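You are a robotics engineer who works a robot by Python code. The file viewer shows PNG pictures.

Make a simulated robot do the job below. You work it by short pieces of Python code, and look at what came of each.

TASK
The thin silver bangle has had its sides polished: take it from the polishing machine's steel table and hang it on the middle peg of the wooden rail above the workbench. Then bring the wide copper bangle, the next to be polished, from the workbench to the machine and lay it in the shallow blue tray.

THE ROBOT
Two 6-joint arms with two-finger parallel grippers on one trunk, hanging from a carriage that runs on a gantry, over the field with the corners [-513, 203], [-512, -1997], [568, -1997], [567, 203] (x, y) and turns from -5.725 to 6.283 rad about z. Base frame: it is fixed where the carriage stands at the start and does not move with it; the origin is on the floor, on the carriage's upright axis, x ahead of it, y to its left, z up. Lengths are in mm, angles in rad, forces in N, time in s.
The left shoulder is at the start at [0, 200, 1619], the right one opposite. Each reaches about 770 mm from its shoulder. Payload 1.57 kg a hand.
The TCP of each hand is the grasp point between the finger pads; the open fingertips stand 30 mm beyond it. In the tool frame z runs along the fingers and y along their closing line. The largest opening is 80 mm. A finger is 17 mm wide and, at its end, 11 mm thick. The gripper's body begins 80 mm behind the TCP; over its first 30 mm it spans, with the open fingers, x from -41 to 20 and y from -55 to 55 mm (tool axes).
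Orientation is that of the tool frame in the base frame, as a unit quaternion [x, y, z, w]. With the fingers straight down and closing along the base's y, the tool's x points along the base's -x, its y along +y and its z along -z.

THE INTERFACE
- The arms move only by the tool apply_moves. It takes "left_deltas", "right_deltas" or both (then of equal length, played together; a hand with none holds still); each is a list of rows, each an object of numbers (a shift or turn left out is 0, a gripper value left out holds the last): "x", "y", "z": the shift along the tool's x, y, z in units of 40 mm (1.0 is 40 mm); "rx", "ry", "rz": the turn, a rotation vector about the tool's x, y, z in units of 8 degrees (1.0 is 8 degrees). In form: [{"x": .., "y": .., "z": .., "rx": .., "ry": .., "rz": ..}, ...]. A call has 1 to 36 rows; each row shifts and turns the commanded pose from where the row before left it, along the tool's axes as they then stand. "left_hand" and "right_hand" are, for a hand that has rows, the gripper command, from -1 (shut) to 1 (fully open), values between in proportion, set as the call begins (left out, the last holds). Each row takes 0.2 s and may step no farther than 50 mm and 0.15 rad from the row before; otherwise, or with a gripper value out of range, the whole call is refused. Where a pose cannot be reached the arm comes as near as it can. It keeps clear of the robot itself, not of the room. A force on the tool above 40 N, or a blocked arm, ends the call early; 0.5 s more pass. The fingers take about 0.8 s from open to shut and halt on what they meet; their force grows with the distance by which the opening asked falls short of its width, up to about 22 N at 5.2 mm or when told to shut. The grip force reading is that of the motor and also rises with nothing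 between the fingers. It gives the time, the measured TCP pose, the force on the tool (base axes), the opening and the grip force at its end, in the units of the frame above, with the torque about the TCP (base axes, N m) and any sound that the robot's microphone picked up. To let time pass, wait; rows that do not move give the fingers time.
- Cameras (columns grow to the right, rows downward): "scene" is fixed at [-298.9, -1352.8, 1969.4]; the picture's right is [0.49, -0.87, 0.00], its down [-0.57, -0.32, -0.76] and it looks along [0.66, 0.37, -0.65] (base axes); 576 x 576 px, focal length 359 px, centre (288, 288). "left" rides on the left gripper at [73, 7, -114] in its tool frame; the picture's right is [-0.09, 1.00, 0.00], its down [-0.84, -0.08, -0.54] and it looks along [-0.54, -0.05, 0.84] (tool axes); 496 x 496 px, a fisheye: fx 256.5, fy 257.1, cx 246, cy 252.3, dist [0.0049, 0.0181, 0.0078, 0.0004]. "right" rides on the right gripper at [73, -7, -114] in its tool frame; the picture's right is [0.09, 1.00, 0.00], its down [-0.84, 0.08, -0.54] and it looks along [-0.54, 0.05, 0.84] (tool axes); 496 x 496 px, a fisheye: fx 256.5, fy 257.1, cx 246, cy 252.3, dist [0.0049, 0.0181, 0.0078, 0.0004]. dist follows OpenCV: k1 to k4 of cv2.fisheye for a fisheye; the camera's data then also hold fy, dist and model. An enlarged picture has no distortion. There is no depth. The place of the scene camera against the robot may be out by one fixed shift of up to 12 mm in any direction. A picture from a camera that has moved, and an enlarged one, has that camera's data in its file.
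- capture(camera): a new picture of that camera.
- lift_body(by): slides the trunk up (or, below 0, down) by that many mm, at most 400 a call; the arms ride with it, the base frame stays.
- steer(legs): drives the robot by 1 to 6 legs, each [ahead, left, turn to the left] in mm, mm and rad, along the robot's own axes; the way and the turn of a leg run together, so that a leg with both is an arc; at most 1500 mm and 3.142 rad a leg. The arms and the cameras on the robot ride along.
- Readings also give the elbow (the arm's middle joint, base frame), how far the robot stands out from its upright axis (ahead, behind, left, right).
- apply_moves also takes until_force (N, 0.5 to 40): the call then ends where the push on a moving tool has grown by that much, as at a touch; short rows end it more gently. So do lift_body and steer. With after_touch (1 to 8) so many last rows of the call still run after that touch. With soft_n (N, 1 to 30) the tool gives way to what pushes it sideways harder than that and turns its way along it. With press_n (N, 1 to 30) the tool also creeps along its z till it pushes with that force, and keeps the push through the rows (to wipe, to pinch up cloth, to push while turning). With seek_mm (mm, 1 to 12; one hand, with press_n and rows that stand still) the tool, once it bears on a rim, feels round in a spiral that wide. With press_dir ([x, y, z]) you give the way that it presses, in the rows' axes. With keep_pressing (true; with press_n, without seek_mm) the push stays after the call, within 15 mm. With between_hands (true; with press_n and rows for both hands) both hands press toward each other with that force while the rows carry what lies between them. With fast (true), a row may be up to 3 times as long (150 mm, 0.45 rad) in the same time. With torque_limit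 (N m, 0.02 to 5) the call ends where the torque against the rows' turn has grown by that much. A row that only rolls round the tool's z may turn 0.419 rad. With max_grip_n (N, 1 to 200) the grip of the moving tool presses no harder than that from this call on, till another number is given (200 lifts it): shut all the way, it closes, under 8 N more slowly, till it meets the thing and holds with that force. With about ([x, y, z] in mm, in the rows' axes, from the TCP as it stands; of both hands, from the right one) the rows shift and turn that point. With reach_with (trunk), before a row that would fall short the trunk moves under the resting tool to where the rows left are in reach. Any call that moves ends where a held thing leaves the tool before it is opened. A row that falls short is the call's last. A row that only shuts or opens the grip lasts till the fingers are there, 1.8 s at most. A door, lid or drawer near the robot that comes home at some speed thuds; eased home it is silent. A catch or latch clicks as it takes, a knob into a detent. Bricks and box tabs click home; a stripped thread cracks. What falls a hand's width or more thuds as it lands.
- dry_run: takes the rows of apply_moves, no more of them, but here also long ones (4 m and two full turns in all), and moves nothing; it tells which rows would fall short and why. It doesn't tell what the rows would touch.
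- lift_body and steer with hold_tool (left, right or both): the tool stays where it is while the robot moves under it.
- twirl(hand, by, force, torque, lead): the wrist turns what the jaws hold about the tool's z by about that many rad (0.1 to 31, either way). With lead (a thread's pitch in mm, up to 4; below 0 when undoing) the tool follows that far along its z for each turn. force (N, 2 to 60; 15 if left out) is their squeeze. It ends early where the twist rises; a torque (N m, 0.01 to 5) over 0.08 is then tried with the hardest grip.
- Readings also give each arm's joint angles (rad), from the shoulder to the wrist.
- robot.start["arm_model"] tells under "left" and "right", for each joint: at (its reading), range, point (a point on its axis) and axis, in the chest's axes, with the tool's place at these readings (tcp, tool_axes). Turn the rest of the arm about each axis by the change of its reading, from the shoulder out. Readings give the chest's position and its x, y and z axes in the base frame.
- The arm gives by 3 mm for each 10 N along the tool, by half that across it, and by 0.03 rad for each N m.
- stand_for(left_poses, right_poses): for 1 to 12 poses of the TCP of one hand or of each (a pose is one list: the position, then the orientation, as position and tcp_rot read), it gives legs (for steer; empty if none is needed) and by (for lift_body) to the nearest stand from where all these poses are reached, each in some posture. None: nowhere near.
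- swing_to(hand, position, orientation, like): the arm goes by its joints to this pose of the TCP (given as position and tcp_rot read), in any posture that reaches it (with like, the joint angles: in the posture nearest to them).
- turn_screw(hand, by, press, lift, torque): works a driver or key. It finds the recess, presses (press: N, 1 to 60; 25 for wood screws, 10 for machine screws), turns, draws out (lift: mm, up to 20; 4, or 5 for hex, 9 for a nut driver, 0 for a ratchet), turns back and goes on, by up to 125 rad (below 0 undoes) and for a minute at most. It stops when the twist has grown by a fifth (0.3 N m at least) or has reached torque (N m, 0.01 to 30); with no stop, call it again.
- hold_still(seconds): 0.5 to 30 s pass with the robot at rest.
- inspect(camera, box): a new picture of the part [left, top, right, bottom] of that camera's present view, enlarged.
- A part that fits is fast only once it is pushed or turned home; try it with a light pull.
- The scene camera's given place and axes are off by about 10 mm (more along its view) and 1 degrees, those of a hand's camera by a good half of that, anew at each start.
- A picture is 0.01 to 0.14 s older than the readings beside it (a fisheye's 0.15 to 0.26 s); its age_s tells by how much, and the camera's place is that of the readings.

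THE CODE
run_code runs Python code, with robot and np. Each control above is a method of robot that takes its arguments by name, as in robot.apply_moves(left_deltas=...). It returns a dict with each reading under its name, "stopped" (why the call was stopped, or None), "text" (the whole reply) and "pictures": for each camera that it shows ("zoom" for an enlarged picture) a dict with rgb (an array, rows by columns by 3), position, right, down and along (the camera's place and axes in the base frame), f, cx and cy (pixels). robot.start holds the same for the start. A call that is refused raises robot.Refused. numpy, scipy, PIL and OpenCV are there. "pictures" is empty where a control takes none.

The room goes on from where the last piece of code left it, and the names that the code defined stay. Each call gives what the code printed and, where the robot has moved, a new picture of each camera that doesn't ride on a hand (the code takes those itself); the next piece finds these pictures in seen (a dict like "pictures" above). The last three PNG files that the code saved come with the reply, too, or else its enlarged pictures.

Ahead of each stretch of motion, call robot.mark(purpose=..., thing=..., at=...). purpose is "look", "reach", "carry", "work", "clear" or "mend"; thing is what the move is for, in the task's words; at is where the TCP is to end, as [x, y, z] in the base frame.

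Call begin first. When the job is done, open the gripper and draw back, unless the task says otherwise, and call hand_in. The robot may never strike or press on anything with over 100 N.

Request:
begin()

```text
The code runs in /workdir/runs/start0.
time_s: 0.0
left_position: [228.6, 199.8, 989.0]
left_tcp_rot: [0.001, 0.969, 0.0, 0.248]
left_wrist_force: [1.3, 0.3, -0.6]
left_moment: [-0.02, 0.03, 0.03]
left_opening: 80.2
left_finger_force: 0.0
left_joint angles: [0.0, -0.354, 0.0, 1.457, 0.0, -0.604, 0.0]
left_elbow: [-71.9, 198.8, 1324.1]
right_position: [273.7, 33.9, 988.5]
right_tcp_rot: [-0.001, 1.0, 0.0, 0.0]
right_wrist_force: [0.6, -0.2, 0.5]
right_moment: [-0.03, 0.0, 0.0]
right_opening: 80.1
right_finger_force: 0.0
right_joint angles: [-0.709, 0.546, 0.0, 0.414, 0.0, -0.96, 0.709]
right_elbow: [143.7, -82.8, 1380.7]
trunk travel left (down, up): [-618.0, 18.0]
robot x, y, heading: [-1.1, 1.6, 0.001]
stands out: [324.0, 134.0, 263.0, 289.0]
chest position: [0.4, -0.5, 1618.2]
chest axes: [[1.0, 0.0, 0.0], [0.0, 1.0, 0.0], [0.0, 0.0, 1.0]]
at 0 s; pictures: scene
```

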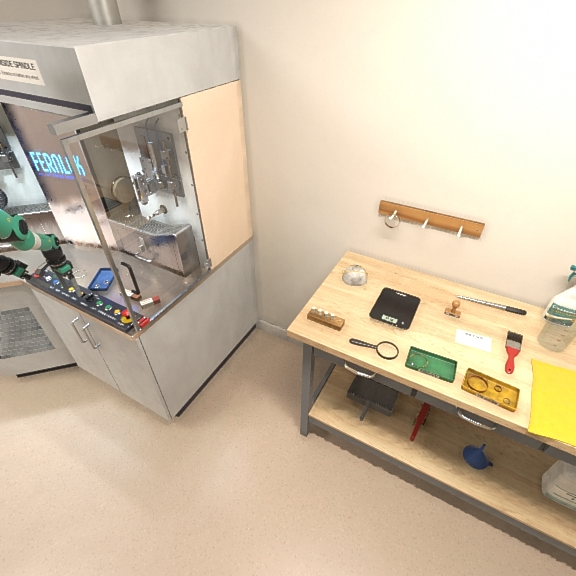

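```python
from PIL import Image
import cv2
print(robot.start.keys())
def save(p,name,scale=1):
    im=Image.fromarray(p['rgb'])
    if scale!=1: im=im.resize((int(im.width*scale),int(im.height*scale)),Image.LANCZOS)
    im.save(name)
l=robot.capture(camera='left'); r=robot.capture(camera='right')
print(l['text'])
L0=l['pictures']['left'];R0=r['pictures']['right']
print({k:v for k,v in L0.items() if k!='rgb'})
print({k:v for k,v in R0.items() if k!='rgb'})
save(L0,'l.png',2);save(R0,'r.png',2)
z=robot.inspect(camera='scene',box=[0,190,170,360]);Z=z['pictures']['zoom'];print({k:v for k,v in Z.items() if k!='rgb'},Z['rgb'].shape)
save(Z,'z.png')
print(robot.start['arm_model'])
```

```text
dict_keys(['stopped', 'text', 'time_s', 'left_position', 'left_tcp_rot', 'left_wrist_force', 'left_moment', 'left_opening', 'left_finger_force', 'left_joint angles', 'left_elbow', 'right_position', 'right_tcp_rot', 'right_wrist_force', 'right_moment', 'right_opening', 'right_finger_force', 'right_joint angles', 'right_elbow', 'trunk travel left (down, up)', 'robot x, y, heading', 'stands out', 'chest position', 'chest axes', 'pictures', 'arm_model'])
taken
{'position': array([ 108.8,  207. , 1055. ]), 'right': array([0.0814, 0.9957, 0.0436]), 'down': array([ 0.4734, -0.0771,  0.8774]), 'along': array([ 0.8771, -0.0508, -0.4776]), 'f': 256.5, 'cx': 246.0, 'cy': 252.3, 'fy': 257.1, 'dist': array([0.0049, 0.0181, 0.0078, 0.0004]), 'model': 'fisheye', 'age_s': 0.214}
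{'position': array([ 198.3,   27.1, 1104.8]), 'right': array([-9.140e-02,  9.958e-01,  7.000e-04]), 'down': array([0.8375, 0.0765, 0.5411]), 'along': array([ 0.5387,  0.0501, -0.841 ]), 'f': 256.5, 'cx': 246.0, 'cy': 252.3, 'fy': 257.1, 'dist': array([0.0049, 0.0181, 0.0078, 0.0004]), 'model': 'fisheye', 'age_s': 0.201}
{'position': array([ -298.9, -1352.8,  1969.4]), 'right': array([ 0.4865, -0.8737,  0.    ]), 'down': array([-0.5698, -0.3173, -0.758 ]), 'along': array([ 0.6623,  0.3688, -0.6522]), 'f': 1215.0, 'cx': 975.8, 'cy': 332.0, 'age_s': 0.042} (576, 576, 3)
{'left': {'at': [-0.00052, -0.35413, 0.0, 1.45822, 0.0007, -0.60353, -0.00017], 'range': [[-1.8675, 1.8675], [-1.15192, 2.16421], [0.0, 0.0], [0.03491, 2.56563], [-2.86234, 2.86234], [-0.95993, 2.00713], [-3.00197, 3.00197]], 'point': [[0.0, 199.6, 95.2], [0.0, 199.6, 0.0], [-31.5, 199.6, -85.2], [-73.7, 199.6, -295.7], [-21.5, 199.6, -359.4], [121.2, 199.5, -431.3], [154.8, 199.5, -492.7]], 'axis': [[0.0, 0.0, 1.0], [-0.0005, -1.0, 0.0], [0.0, 0.0, 0.0], [-0.0005, -1.0, 0.0], [-0.8931, 0.0005, 0.4499], [-0.0002, -1.0, 0.0006], [-0.4799, 0.0006, 0.8773]], 'slides': [False, False, False, False, False, False, False], 'tcp': [229.2, 199.4, -628.7], 'tool_axes': [[-0.8773, 0.0002, -0.4799], [0.0005, 1.0, -0.0005], [0.4799, -0.0006, -0.8773]]}, 'right': {'at': [-0.70843, 0.54629, 0.0, 0.41382, 0.0, -0.95993, 0.70825], 'range': [[-1.8675, 1.8675], [-1.15192, 2.16421], [0.0, 0.0], [0.03491, 2.56563], [-2.86234, 2.86234], [-0.95993, 2.00713], [-3.00197, 3.00197]], 'point': [[0.0, -199.6, 95.2], [0.0, -199.6, 0.0], [35.8, -168.9, -77.6], [141.2, -78.6, -241.4], [173.4, -51.0, -312.0], [272.9, 34.2, -403.7], [272.9, 34.2, -473.7]], 'axis': [[0.0, 0.0, -1.0], [0.6506, -0.7594, 0.0], [0.0, 0.0, 0.0], [0.6506, -0.7594, 0.0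], [0.6221, 0.5329, -0.5735], [0.6506, -0.7594, 0.0], [0.0, 0.0, -1.0]], 'slides': [False, False, False, False, False, False, False], 'tcp': [272.9, 34.2, -628.7], 'tool_axes': [[-1.0, -0.0001, 0.0], [-0.0001, 1.0, 0.0], [0.0, 0.0, -1.0]]}}
at 0 s; pictures: l.png, r.png, z.png
```

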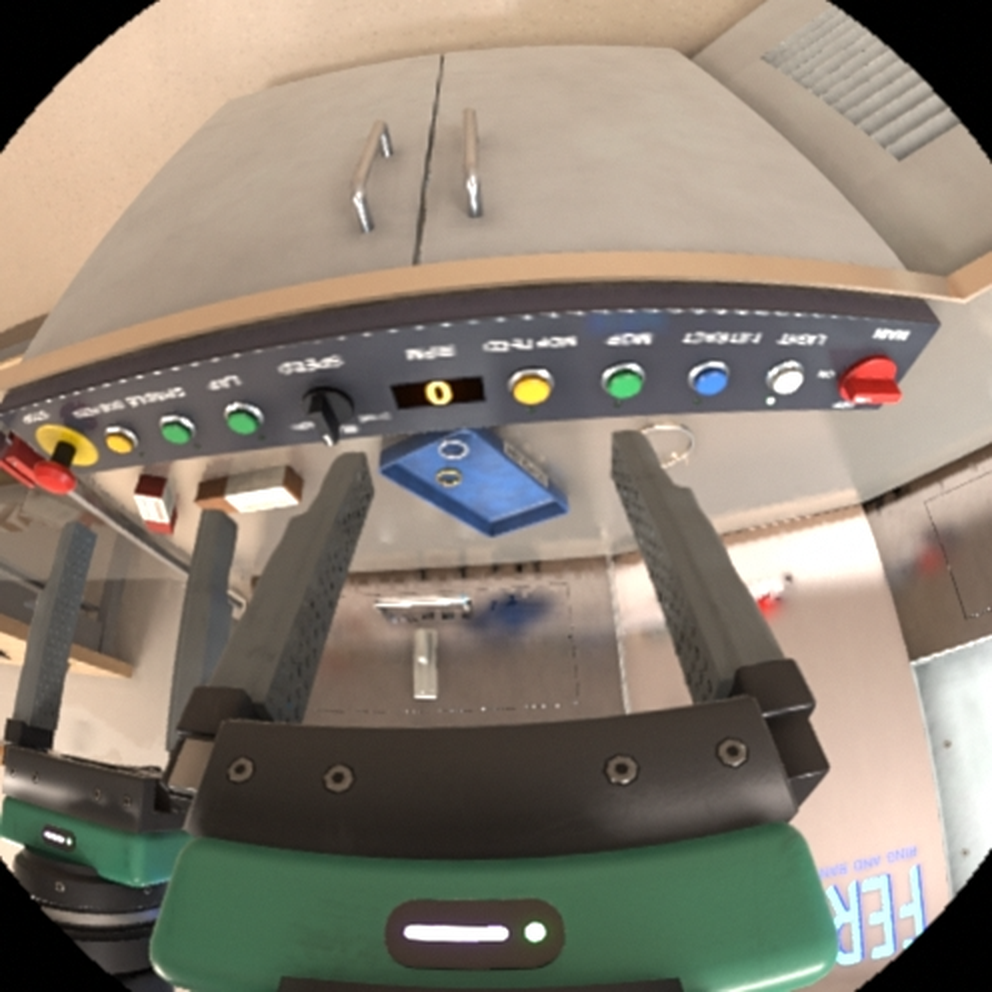

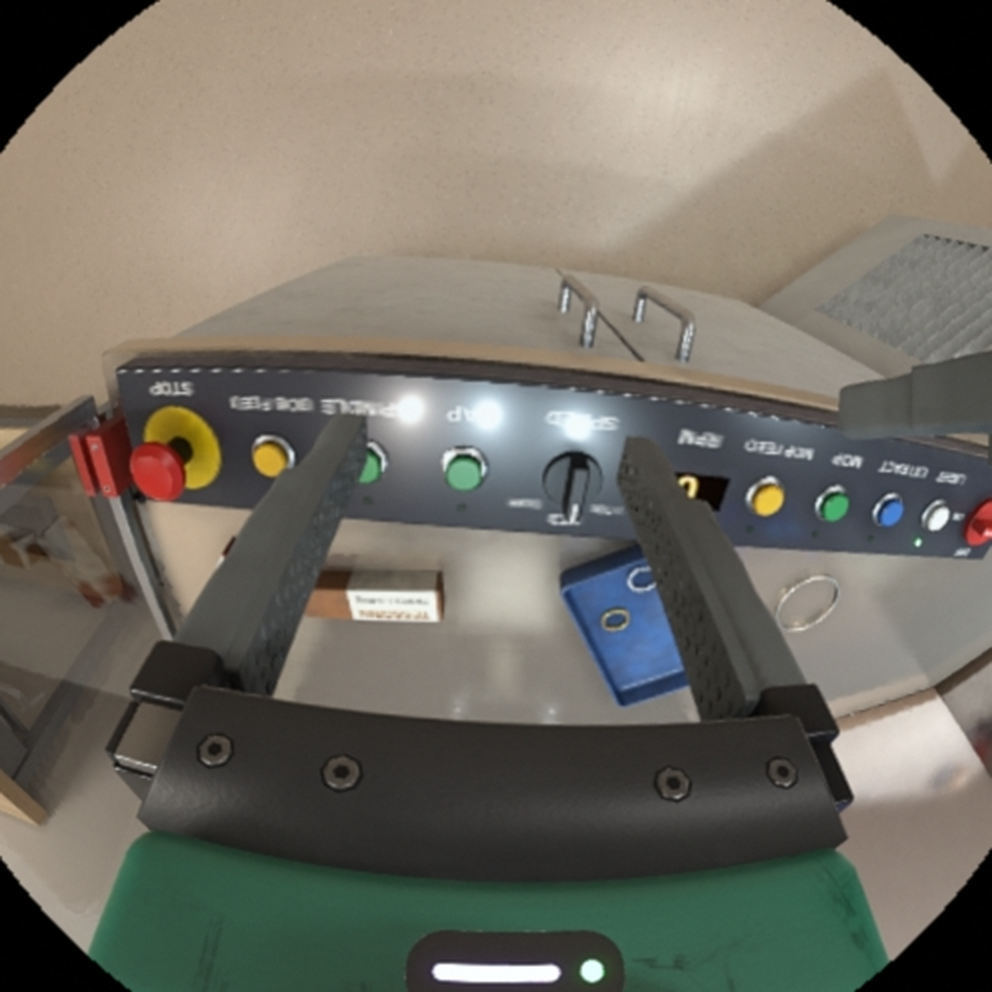

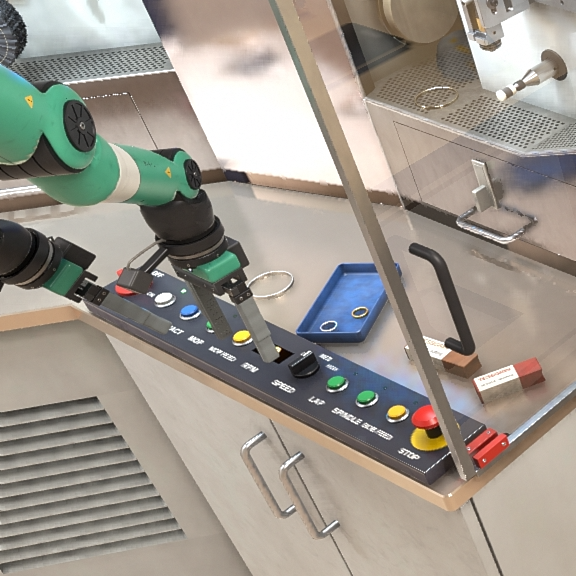

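```python
def zoom(cam,box,name,scale=1):
    Z=robot.inspect(camera=cam,box=box)['pictures']['zoom']; save(Z,name,scale); return Z
S0=robot.capture(camera='scene')['pictures']['scene']
Zrail=zoom('scene',[370,170,490,290],'a.png',1.5)
Zb=zoom('scene',[400,310,530,440],'b.png',1.5)
Zb2=zoom('scene',[280,190,576,486],'c.png',1.7)
```

```text
at 0 s; pictures: a.png, b.png, c.png
```

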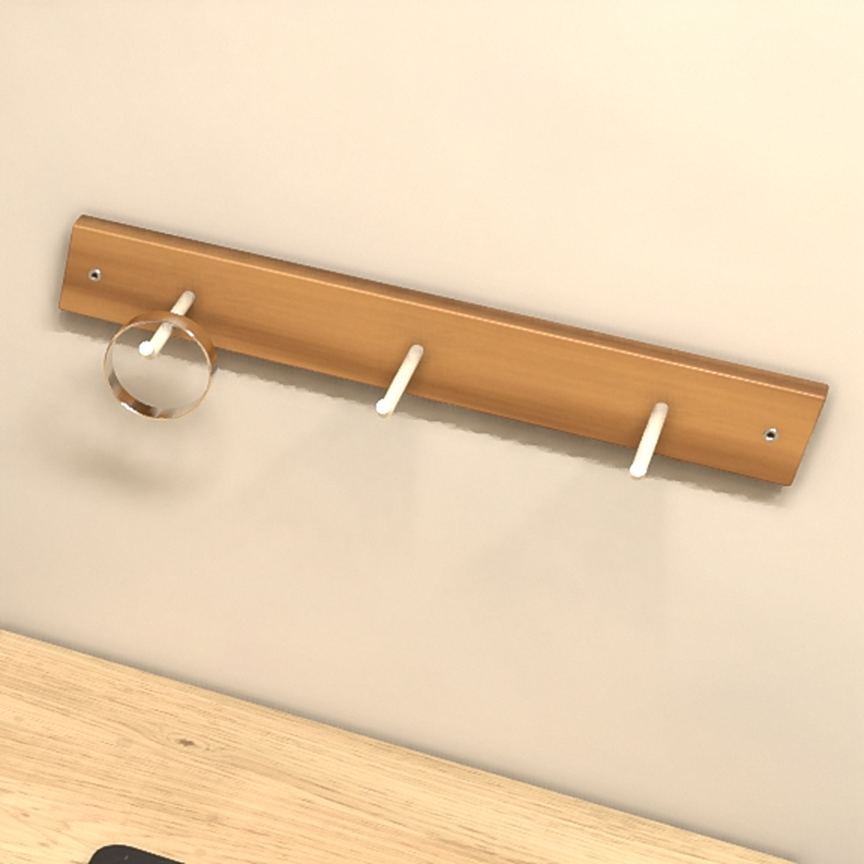

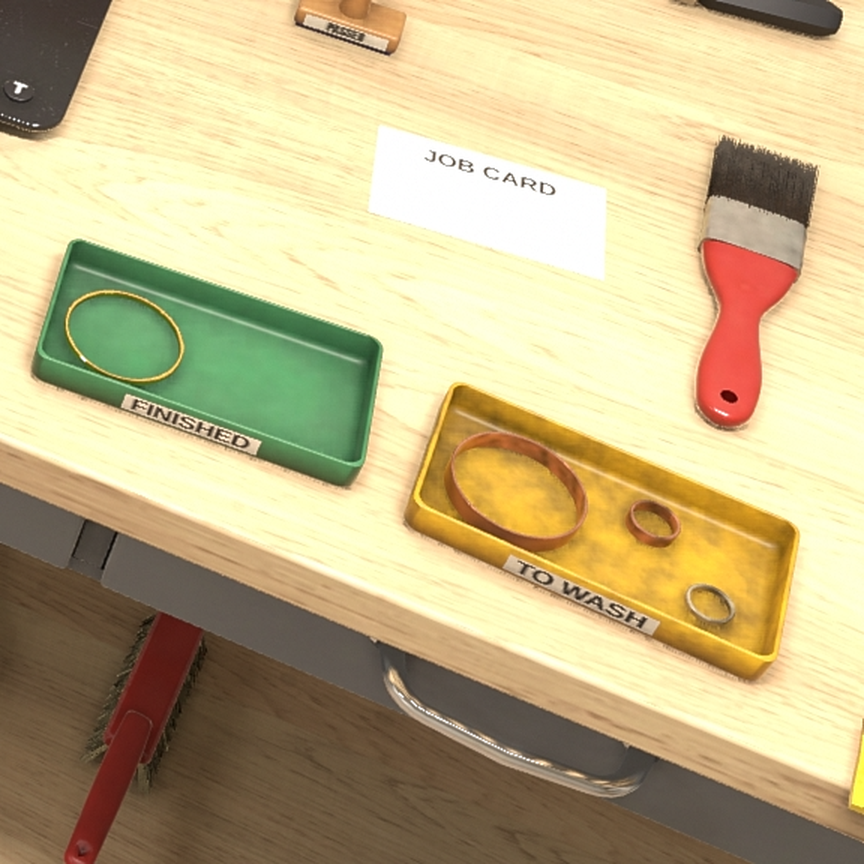

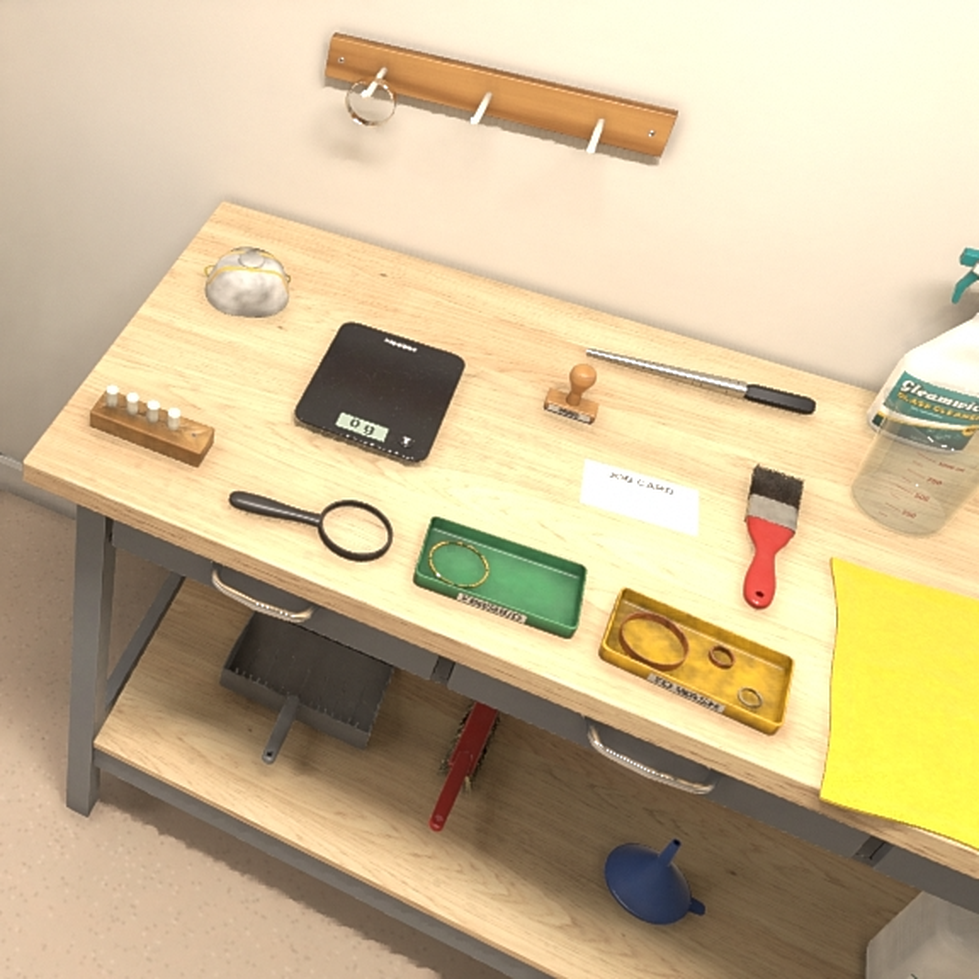

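```python
from scipy.spatial.transform import Rotation as Rot
from scipy.optimize import least_squares
np.set_printoptions(precision=3,suppress=True,linewidth=150)
def CR(p):
    return np.array([p['right'],p['down'],p['along']]).T
def ray(p,u,v):
    fx=p['f'];fy=p.get('fy',fx)
    if p.get('model')=='fisheye':
        K=np.array([[fx,0,p['cx']],[0,fy,p['cy']],[0,0,1]])
        x=(u-p['cx'])/fx;y=(v-p['cy'])/fy;td=np.hypot(x,y);k=p['dist'];t=td
        for i in range(30):
            f=t*(1+k[0]*t**2+k[1]*t**4+k[2]*t**6+k[3]*t**8)-td
            t-=f/(1+3*k[0]*t**2+5*k[1]*t**4+7*k[2]*t**6+9*k[3]*t**8)
        d=np.array([np.sin(t)*x/td,np.sin(t)*y/td,np.cos(t)])
    else:
        d=np.array([(u-p['cx'])/fx,(v-p['cy'])/fy,1.])
    d=CR(p)@d
    return np.array(p['position'],float),d/np.linalg.norm(d)
def proj(p,X):
    X=np.atleast_2d(X);c=(X-p['position'])@np.linalg.inv(CR(p)).T
    fx=p['f'];fy=p.get('fy',fx)
    if p.get('model')=='fisheye':
        r=np.hypot(c[:,0],c[:,1]);t=np.arctan2(r,c[:,2]);k=p['dist']
        td=t*(1+k[0]*t**2+k[1]*t**4+k[2]*t**6+k[3]*t**8)
        return np.c_[p['cx']+fx*td*c[:,0]/r,p['cy']+fy*td*c[:,1]/r]
    return np.c_[p['cx']+fx*c[:,0]/c[:,2],p['cy']+fy*c[:,1]/c[:,2]]
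def onz(p,u,v,z):
    o,d=ray(p,u,v);return o+d*(z-o[2])/d[2]
def onx(p,u,v,x):
    o,d=ray(p,u,v);return o+d*(x-o[0])/d[0]
def tri(*rs):
    A=np.zeros((3,3));b=np.zeros(3)
    for o,d in rs:
        M=np.eye(3)-np.outer(d,d);A+=M;b+=M@o
    X=np.linalg.solve(A,b)
    return X,[round(float(np.linalg.norm(np.cross(X-o,d))),1) for o,d in rs]
Z0=Z
pts={'yellowbtn':((531,388),(766,497),(241,337)),
'greenLAP':((241,420),(464,471),(337,382)),
'bangle':((664,442),(808,602),(271,284)),
'ringS':((453,449),(645,579),(328,326)),
'ringG':((447,478),(615,620),(359,312)),
'white':((786,380),(937,517),(164,298)),
'yellow2':((119,441),(269,457),(397,411)),
'traycorner':((491,535),(621,704),(398,265)),
}
for k,(a,b,c) in pts.items():
    ra=ray(L0,a[0]/2,a[1]/2);rb=ray(R0,b[0]/2,b[1]/2);rc=ray(Z0,*c)
    print(k,tri(ra,rb),tri(ra,rb,rc))
ZLs=zoom('left',[290,180,374,264],'a.png',1.5)
ZRs=zoom('right',[360,260,444,344],'b.png',1.5)
ZSs=zoom('scene',[50,230,146,326],'c.png',1.5)
```

```text
yellowbtn (array([341.258, 219.536, 849.8  ]), [1.6, 1.6]) (array([346.87 , 220.883, 833.958]), [9.6, 7.2, 14.0])
greenLAP (array([344.701,  25.176, 845.309]), [1.7, 1.7]) (array([350.719,  19.421, 829.611]), [9.3, 4.8, 10.6])
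bangle (array([458.028, 334.156, 818.674]), [0.6, 0.6]) (array([467.524, 338.055, 802.838]), [7.2, 9.5, 15.2])
ringS (array([428.278, 160.76 , 830.246]), [0.0, 0.0]) (array([438.037, 159.8  , 812.79 ]), [8.8, 8.6, 14.4])
ringG (array([473.371, 149.12 , 827.923]), [0.2, 0.2]) (array([483.26 , 147.499, 811.876]), [8.3, 8.4, 14.4])
white (array([336.073, 384.521, 858.312]), [0.2, 0.2]) (array([340.157, 387.72 , 845.537]), [7.4, 8.9, 15.6])
yellow2 (array([346.9  , -95.189, 842.31 ]), [2.5, 2.5]) (array([ 350.226, -103.325,  830.44 ]), [8.6, 1.7, 9.3])
traycorner (array([570.112, 178.184, 838.866]), [0.9, 0.9]) (array([583.574, 176.947, 823.263]), [7.6, 9.7, 15.5])
at 0 s; pictures: a.png, b.png, c.png
```

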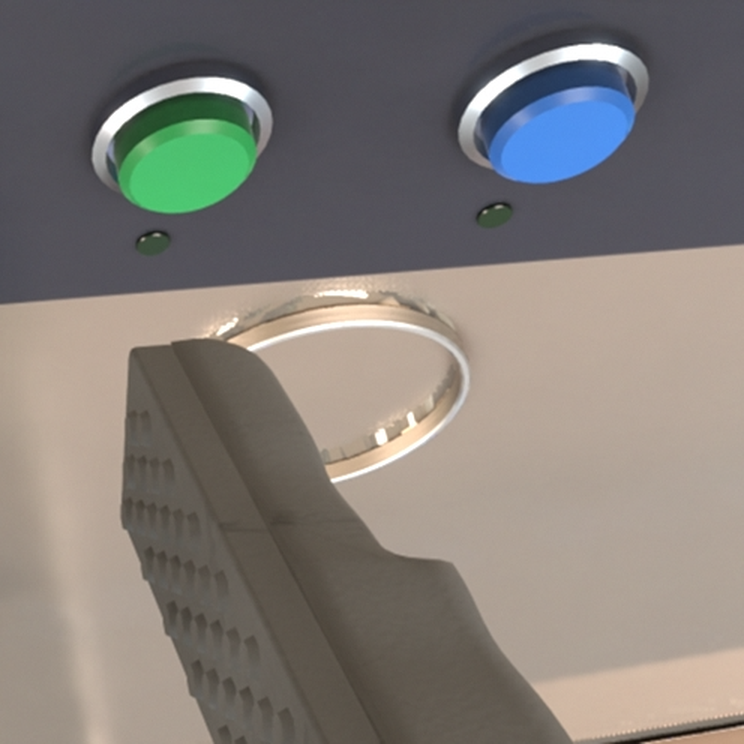

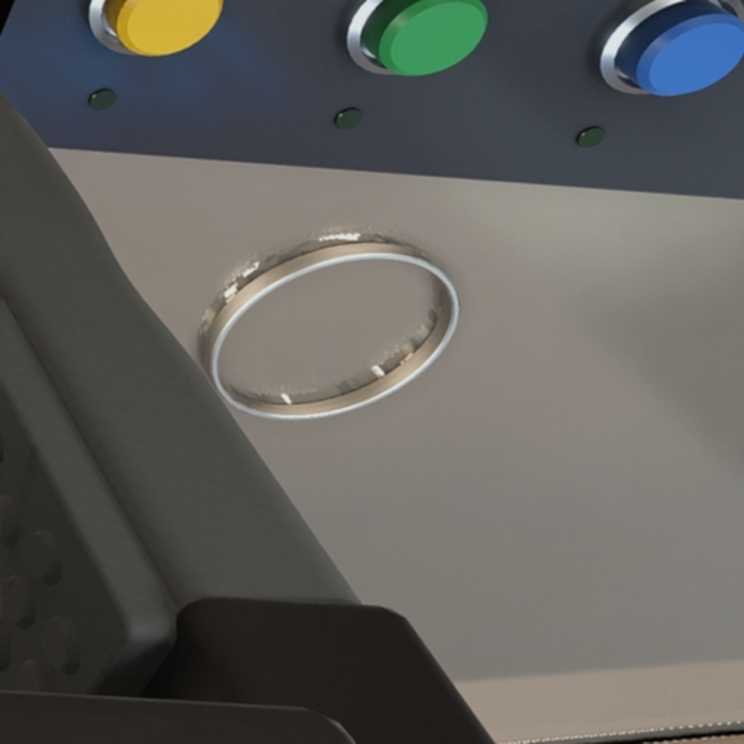

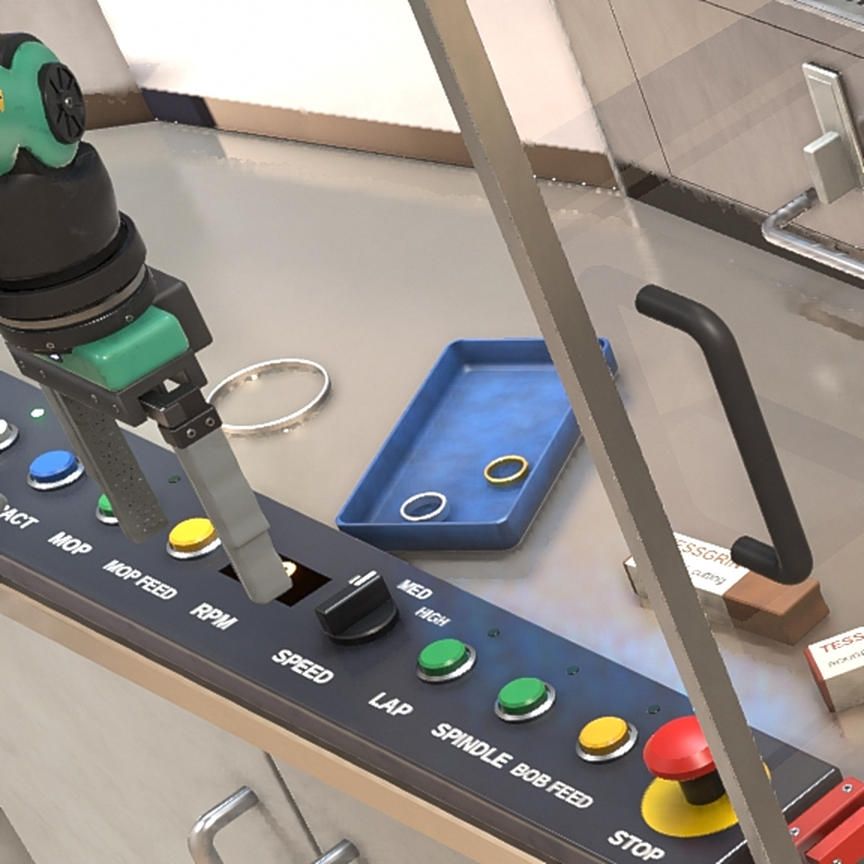

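```python
Zm=zoom('scene',[0,0,300,300],'a.png',1.8)
Zm2=zoom('scene',[0,140,300,440],'b.png',1.8)
Zl2=zoom('left',[300,200,496,496],'c.png',1.8)
```

```text
at 0 s; pictures: a.png, b.png, c.png
```

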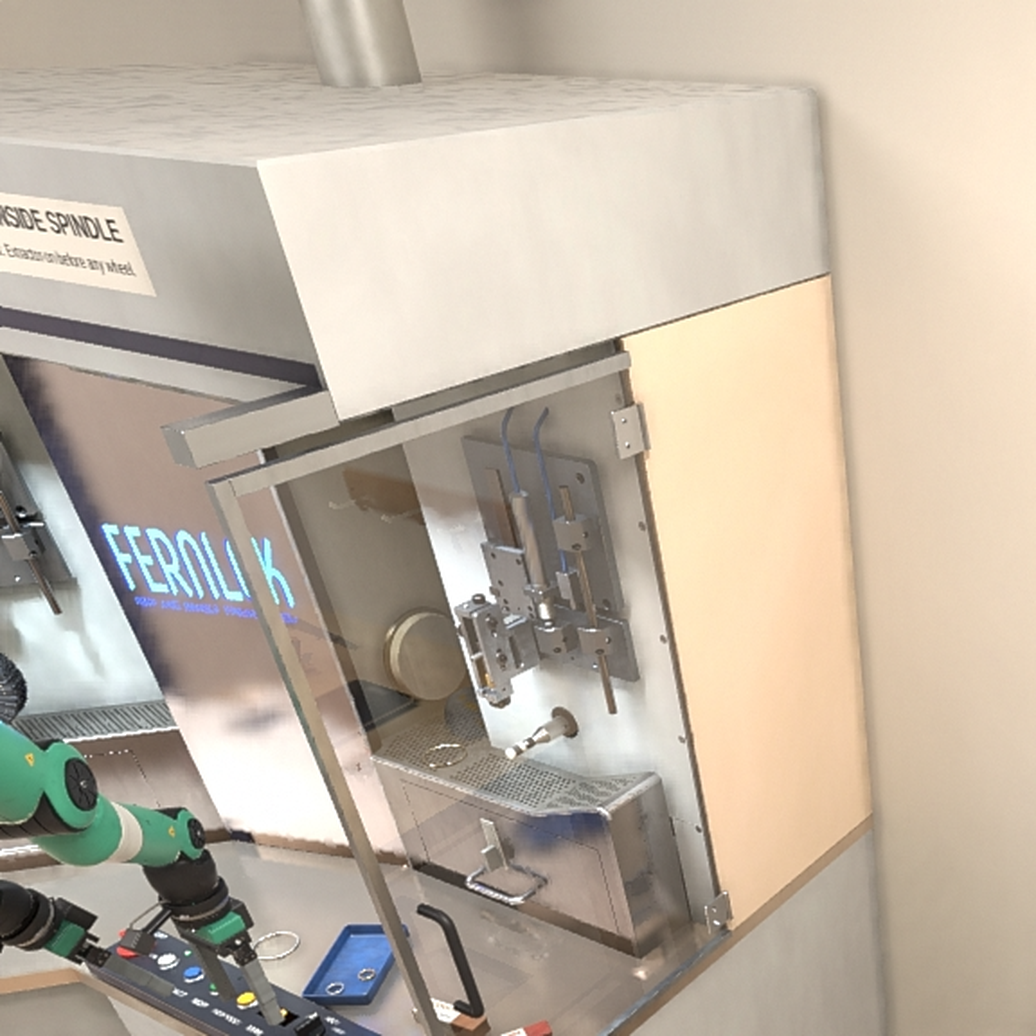

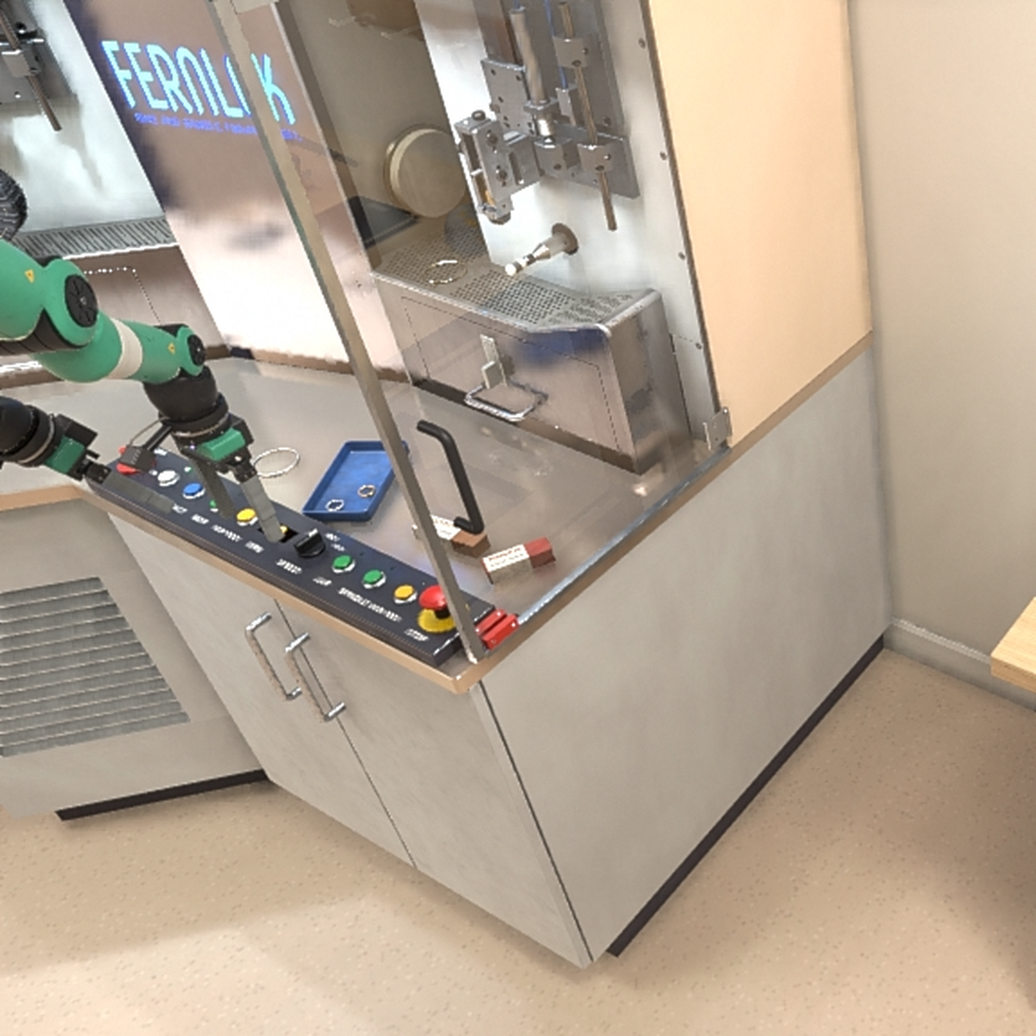

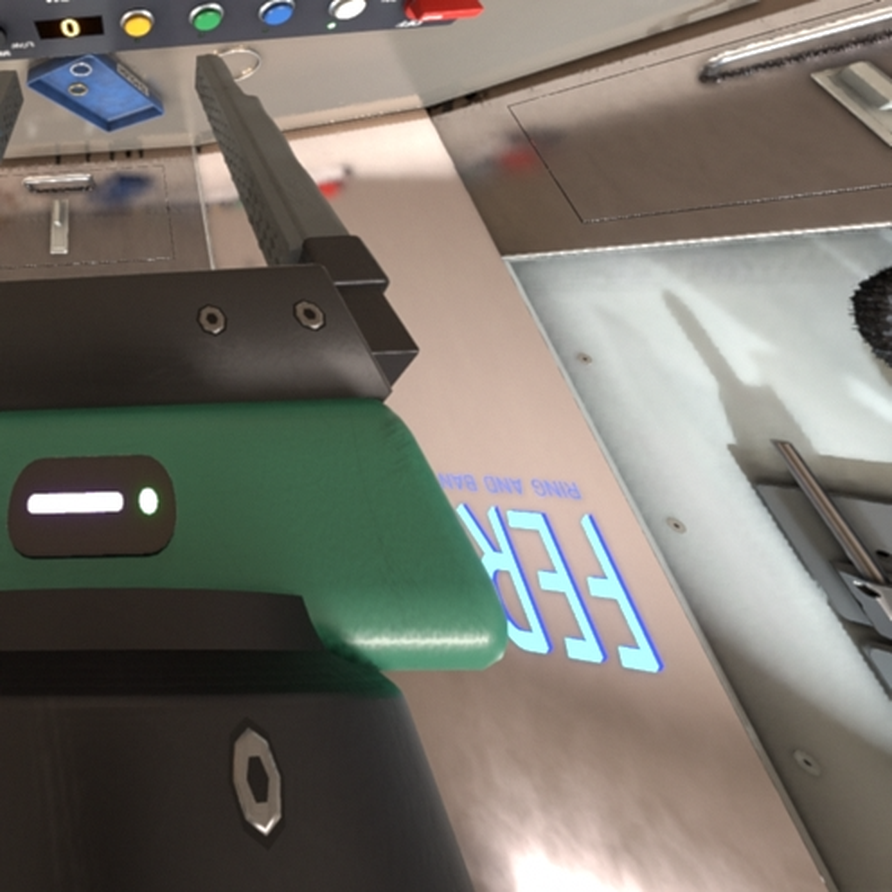

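```python
def ony(p,u,v,y):
    o,d=ray(p,u,v);return o+d*(y-o[1])/d[1]
s=1.8
print('floor',onz(Zm2,617/s,955/s,0),onz(Zm2,884/s,648/s,0),onz(Zm2,1030/s,710/s,0))
for z in (800,820): print('table corner',onz(Zm2,458/s,680/s,z),onz(Zm2,872/s,333/s,z))
ys=-205
for n,(u,v) in dict(doortop=(210,485),bar=(165,430),bar2=(197,468),hoodlow=(340,420),hoodtop=(258,163),hoodback=(818,90)).items():
    print(n,ony(Zm,u/s,v/s,ys))
# bench
s=1.7
print('leg foot',onz(Zb2,88/s,816/s,0))
for z in (750,800,850,900):
    print(z,'bench',onz(Zb2,24/s,464/s,z),onz(Zb2,222/s,203/s,z),onz(Zb2,870/s,390/s,z),'copper',onz(Zb,517/1.5,490/1.5,z+10))
for x in (1150,1200,1250):
    print(x,[onx(Zrail,u/1.5,v/1.5,x) for u,v in [(189,297),(417,351),(661,408)]])
```

```text
floor [ 361.969 -239.447    0.   ] [1189.122 -248.762    0.   ] [1189.517 -605.338    0.   ]
table corner [ 280.042 -261.882  800.   ] [1199.942 -272.718  800.   ]
table corner [ 270.141 -280.54   820.   ] [1174.307 -291.191  820.   ]
doortop [ 342.638 -205.    1598.831]
bar [ 323.859 -205.    1649.411]
bar2 [ 337.427 -205.    1614.715]
hoodlow [ 486.782 -205.    1617.066]
hoodtop [ 488.199 -205.    1820.35 ]
hoodback [1296.937 -205.    1813.721]
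leg foot [ 620.698 -961.613    0.   ]
750 bench [ 678.071 -804.78   750.   ] [1399.804 -807.043  750.   ] [ 1416.443 -1827.104   750.   ] copper [  787.512 -1605.108   760.   ]
800 bench [ 638.011 -827.251  800.   ] [1330.15  -829.421  800.   ] [ 1346.107 -1807.656   800.   ] copper [  742.597 -1594.677   810.   ]
850 bench [ 597.952 -849.721  850.   ] [1260.497 -851.799  850.   ] [ 1275.772 -1788.208   850.   ] copper [  697.682 -1584.245   860.   ]
900 bench [ 557.892 -872.192  900.   ] [1190.844 -874.177  900.   ] [ 1205.436 -1768.759   900.   ] copper [  652.766 -1573.814   910.   ]
1150 [array([ 1150.   , -1083.64 ,  1206.957]), array([ 1150.   , -1218.501,  1207.684]), array([ 1150.   , -1353.367,  1208.882])]
1200 [array([ 1200.   , -1074.352,  1180.646]), array([ 1200.   , -1213.867,  1181.398]), array([ 1200.   , -1353.386,  1182.637])]
1250 [array([ 1250.   , -1065.063,  1154.335]), array([ 1250.   , -1209.232,  1155.112]), array([ 1250.   , -1353.406,  1156.393])]
at 0 s; pictures: none, as the robot has not moved
```

```python
AM=robot.start['arm_model']
def fk(hand,q,allpts=False):
    m=AM[hand];R=np.eye(3);t=np.zeros(3);P=[]
    for i in range(7):
        ax=np.array(m['axis'][i],float);pt=np.array(m['point'][i],float)
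        P.append(R@pt+t)
        if np.linalg.norm(ax)<0.5: continue
        Ri=Rot.from_rotvec(ax/np.linalg.norm(ax)*(q[i]-m['at'][i])).as_matrix()
        t=t+R@(pt-Ri@pt);R=R@Ri
    T=R@np.array(m['tool_axes']).T;p=R@np.array(m['tcp'])+t
    return (p,T,P) if allpts else (p,T)
def ik(hand,p,T,q0):
    m=AM[hand];idx=[0,1,3,4,5,6]
    lo=np.array([m['range'][i][0] for i in idx]);hi=np.array([m['range'][i][1] for i in idx])
    def full(x):
        q=np.zeros(7);q[idx]=x;return q
    def f(x):
        pp,TT=fk(hand,full(x));return np.r_[pp-p,300*Rot.from_matrix(TT@T.T).as_rotvec()]
    s=least_squares(f,np.clip(np.array(q0)[idx],lo+1e-3,hi-1e-3),bounds=(lo,hi))
    return full(s.x),np.linalg.norm(s.fun)
def TR(pitch,yaw=0,roll=0):
    # pitch: 0 = straight down, 90 = level, forward
    return (Rot.from_euler('z',yaw,degrees=True)*Rot.from_euler('y',180-pitch,degrees=True)*Rot.from_euler('z',roll,degrees=True)).as_matrix()
qL=robot.start['left_joint angles'];qR=robot.start['right_joint angles']
for r in (200,230,250,280):
    for d in (670,680,690,700,710,720):
        q,e=ik('left',np.array([r,200,-d]),TR(0),qL);print(r,d,q,round(e,1))
print(robot.stand_for(left_poses=[[460,335,842,0,1,0,0],[460,335,860,0,1,0,0]])['text'])
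for y in (-225,-245):
  for n,(u,v) in dict(doortop=(210,485),bar=(165,430),hoodlow=(340,420)).items(): print(n,ony(Zm,u/1.8,v/1.8,y))
print(onz(Zm2,78/1.8,487/1.8,800),onz(Zm2,0,497/1.8,800),onz(Zm2,250/1.8,360/1.8,800),onz(Zm2,410/1.8,385/1.8,800),onz(Zm2,640/1.8,473/1.8,800))
```

```text
200 670 [ 0.002 -0.057  0.     1.047  0.    -0.96  -0.002] 18.5
200 680 [ 0.002 -0.039  0.     1.013  0.    -0.96  -0.002] 9.7
200 690 [ 0.002 -0.024  0.     0.985  0.    -0.96  -0.002] 0.7
200 700 [ 0.002  0.011  0.     0.888  0.    -0.899 -0.002] 0.0
200 710 [ 0.002  0.057  0.     0.766  0.    -0.822 -0.002] 0.0
200 720 [ 0.002  0.12   0.     0.605  0.    -0.724 -0.002] 0.0
230 670 [ 0.002  0.062  0.     0.916  0.    -0.96  -0.002] 15.5
230 680 [ 0.002  0.072  0.     0.895  0.    -0.96  -0.002] 6.2
230 690 [ 0.002  0.09   0.     0.846  0.    -0.936 -0.002] 0.0
230 700 [ 0.002  0.137  0.     0.717  0.    -0.855 -0.002] 0.0
230 710 [ 0.002  0.208  0.     0.536  0.    -0.744 -0.002] 0.0
230 720 [ 0.002  0.324  0.     0.251 -0.    -0.571 -0.002] 3.5
250 670 [ 0.002  0.141  0.     0.828  0.    -0.96  -0.001] 11.4
250 680 [ 0.002  0.144  0.     0.818  0.    -0.96  -0.001] 2.0
250 690 [ 0.002  0.181  0.     0.714  0.    -0.895 -0.001] 0.0
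250 700 [ 0.002  0.25   0.     0.536  0.    -0.786 -0.001] 0.0
250 710 [ 0.002  0.365  0.     0.251 -0.    -0.612 -0.001] 3.3
250 720 [ 0.002  0.353  0.     0.251 -0.    -0.592 -0.001] 11.7
280 670 [ 0.001  0.25   0.     0.711  0.    -0.96  -0.001] 2.5
280 680 [ 0.001  0.291  0.     0.597  0.    -0.887 -0.001] 0.0
280 690 [ 0.001  0.432  0.     0.251 -0.    -0.682 -0.001] 0.6
280 700 [ 0.001  0.419  0.     0.251 -0.    -0.66  -0.001] 8.6
280 710 [ 0.001  0.407  0.     0.251 -0.    -0.639 -0.001] 16.7
280 720 [ 0.001  0.395  0.     0.251 -0.    -0.619 -0.001] 25.0
legs: [[225.0, 150.0, 0.0], [0.0, 0.0, -1.047]]
by: -200.0
doortop [ 331.459 -225.    1605.288]
bar [ 313.008 -225.    1654.986]
hoodlow [ 473.091 -225.    1623.205]
doortop [ 320.28  -245.    1611.745]
bar [ 302.156 -245.    1660.562]
hoodlow [ 459.401 -245.    1629.345]
[276.382 522.581 800.   ] [206.893 600.057 800.   ] [619.416 597.467 800.   ] [699.386 303.076 800.   ] [ 706.605 -182.261  800.   ]
at 0 s; pictures: scene
```

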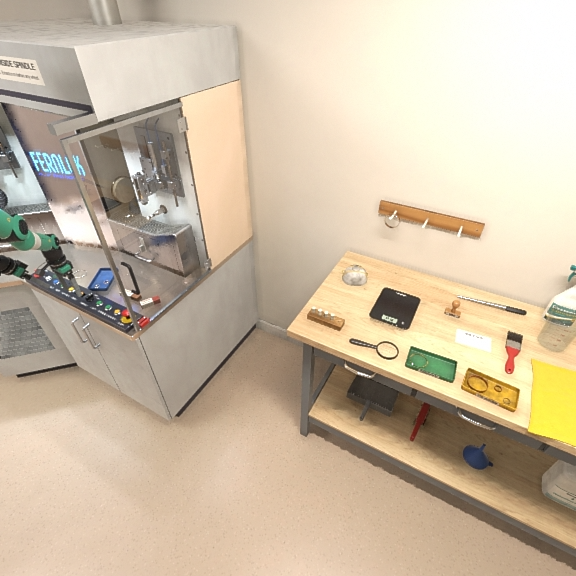

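```python
robot.mark(purpose='reach',thing='thin silver bangle',at=[460,335,842])
st=robot.steer(legs=[[225,135,0]])
print(st['text'])
L1=robot.capture(camera='left')['pictures']['left'];R1=robot.capture(camera='right')['pictures']['right']
save(L1,'l.png',2);save(R1,'r.png',2)
ZS1=zoom('scene',[40,215,146,321],'c.png',1.7)
st1=st
```

```text
time_s: 3.7
left_position: [433.2, 323.6, 1003.3]
left_tcp_rot: [-0.002, 0.969, 0.0, 0.249]
left_wrist_force: [-0.1, 0.5, 0.2]
left_moment: [0.01, 0.01, 0.01]
left_opening: 80.2
left_finger_force: 0.0
left_joint angles: [-0.002, -0.351, 0.0, 1.452, 0.0, -0.602, 0.002]
left_elbow: [127.7, 323.3, 1338.7]
right_position: [476.6, 158.2, 1003.7]
right_tcp_rot: [-0.002, 1.0, 0.0, 0.001]
right_wrist_force: [0.1, 0.0, -0.1]
right_moment: [0.04, -0.02, 0.01]
right_opening: 80.1
right_finger_force: 0.1
right_joint angles: [-0.709, 0.55, 0.0, 0.401, 0.0, -0.953, 0.709]
right_elbow: [346.2, 46.0, 1393.9]
the head leant on something, up to 109 N
trunk travel left (down, up): [-632.0, 4.0]
robot x, y, heading: [204.1, 126.6, 0.005]
stands out: [324.0, 133.0, 263.0, 289.0]
chest position: [204.1, 123.8, 1632.9]
chest axes: [[1.0, 0.0033, 0.0], [-0.0033, 1.0, 0.0], [0.0, 0.0, 1.0]]
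hardest press of base, trunk or arm so far: 61 N
stops so far: 1
stopped in leg 1: the robot was blocked (head on something outside, ahead, 1.84 m up); the commanded pose is now the measured one
at 4 s; hardest press of base, trunk or arm so far: 61 N; pictures: scene, l.png, r.png, c.png
```

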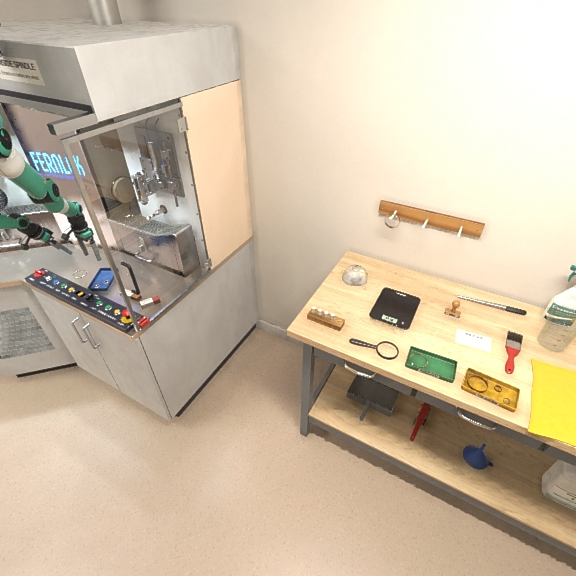

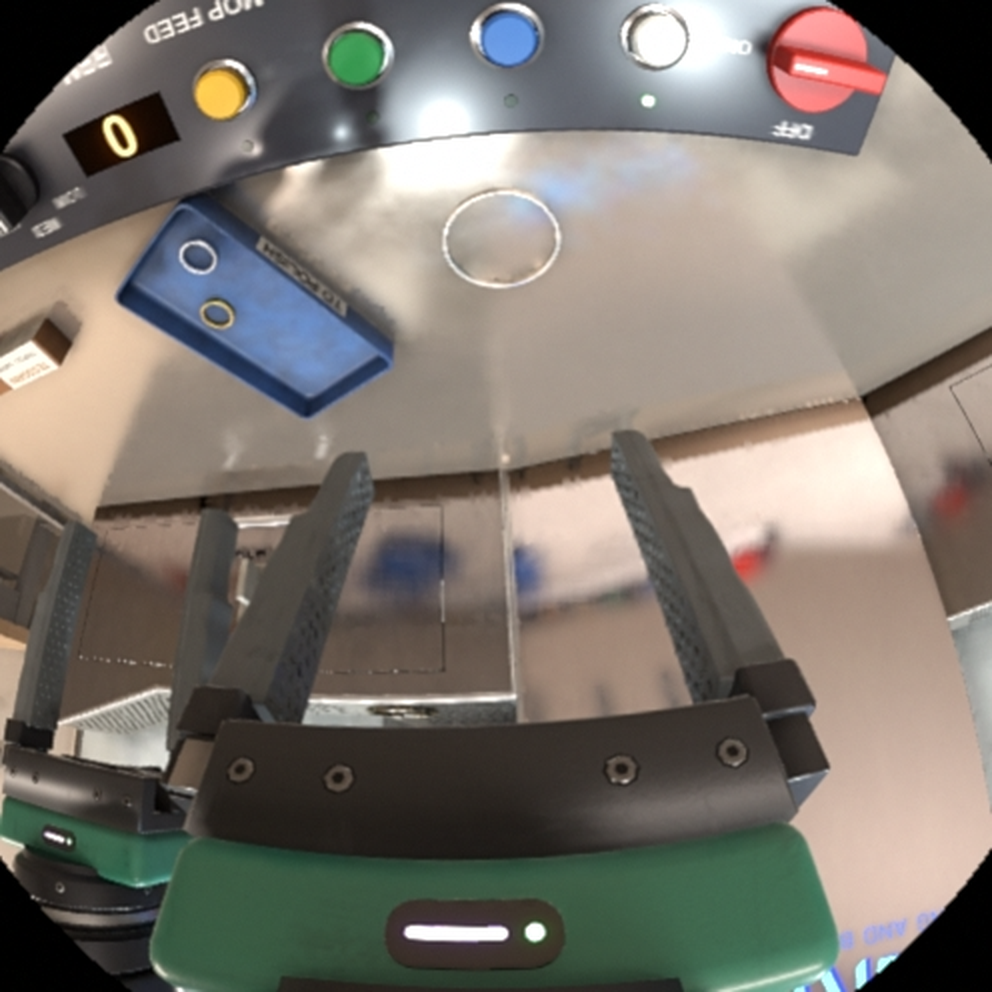

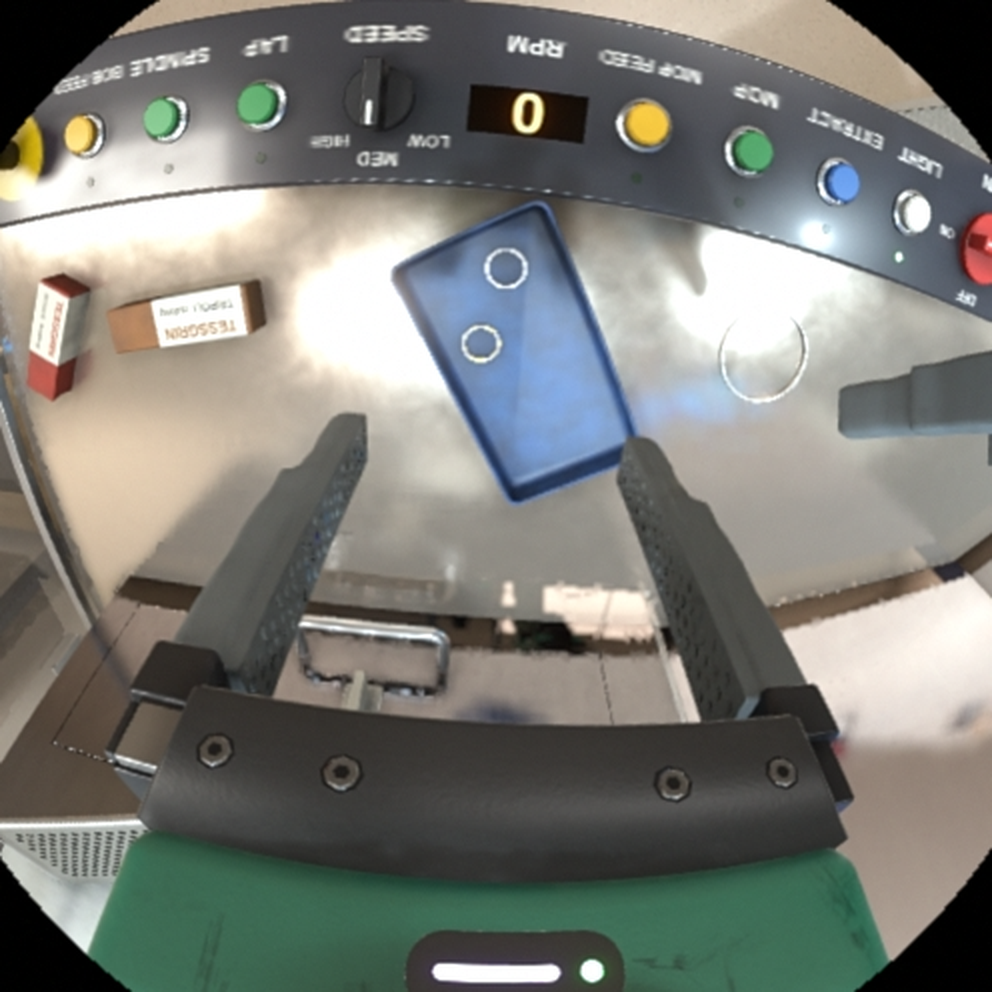

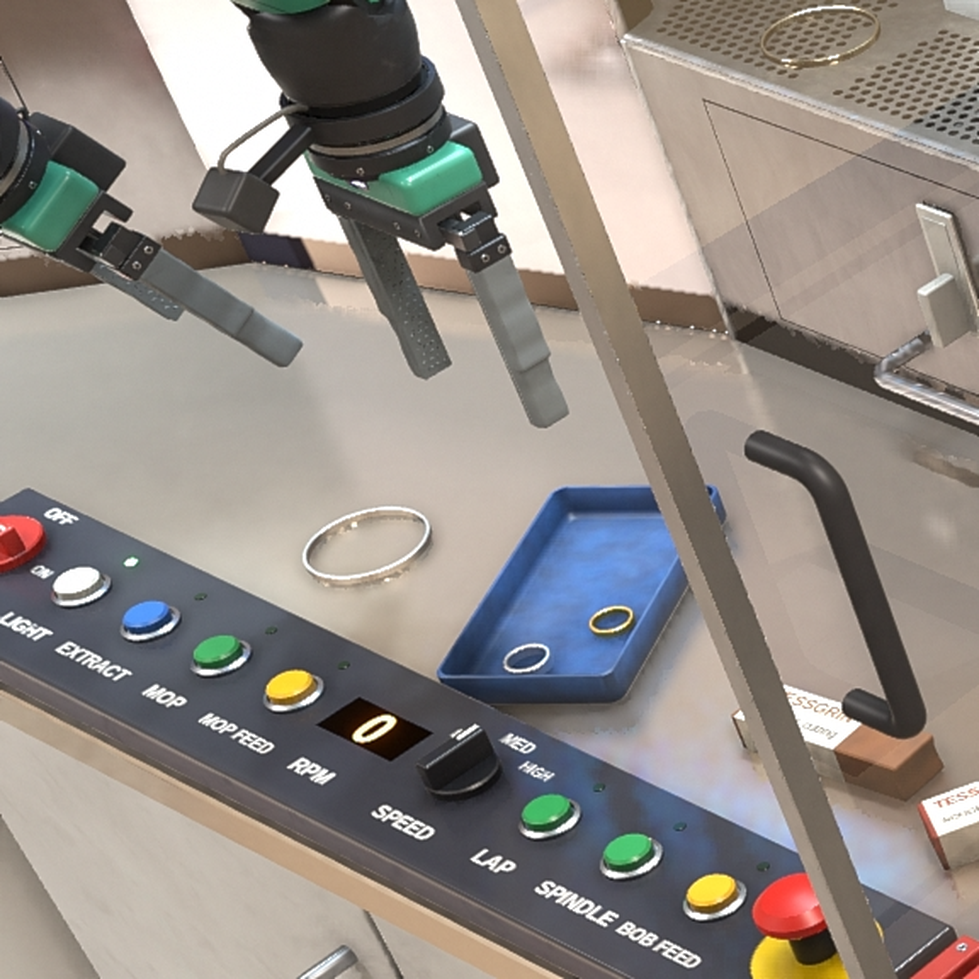

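```python
Zh=zoom('scene',[0,0,140,140],'a.png',1.5)
ZL1=zoom('left',[160,10,340,190],'b.png',2)
ZR1=zoom('right',[300,60,470,230],'c.png',2)
for p in (L1,R1,ZL1,ZR1): print({k:v for k,v in p.items() if k!='rgb'})
```

```text
{'position': array([ 313.9,  328.3, 1067.8]), 'right': array([0.08 , 0.996, 0.045]), 'down': array([ 0.475, -0.077,  0.877]), 'along': array([ 0.876, -0.049, -0.479]), 'f': 256.5, 'cx': 246.0, 'cy': 252.3, 'fy': 257.1, 'dist': array([0.005, 0.018, 0.008, 0.   ]), 'model': 'fisheye', 'age_s': 0.204}
{'position': array([ 402.3,  151.1, 1119. ]), 'right': array([-0.096,  0.995, -0.   ]), 'down': array([0.837, 0.081, 0.541]), 'along': array([ 0.538,  0.052, -0.841]), 'f': 256.5, 'cx': 246.0, 'cy': 252.3, 'fy': 257.1, 'dist': array([0.005, 0.018, 0.008, 0.   ]), 'model': 'fisheye', 'age_s': 0.224}
{'position': array([ 313.9,  328.3, 1067.8]), 'right': array([0.08 , 0.996, 0.045]), 'down': array([ 0.475, -0.077,  0.877]), 'along': array([ 0.876, -0.049, -0.479]), 'f': 431.2, 'cx': 236.8, 'cy': 602.4, 'age_s': 0.204}
{'position': array([ 402.3,  151.1, 1119. ]), 'right': array([-0.096,  0.995, -0.   ]), 'down': array([0.837, 0.081, 0.541]), 'along': array([ 0.538,  0.052, -0.841]), 'f': 389.9, 'cx': -83.6, 'cy': 513.1, 'age_s': 0.224}
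at 4 s; hardest press of base, trunk or arm so far: 61 N; pictures: a.png, b.png, c.png
```

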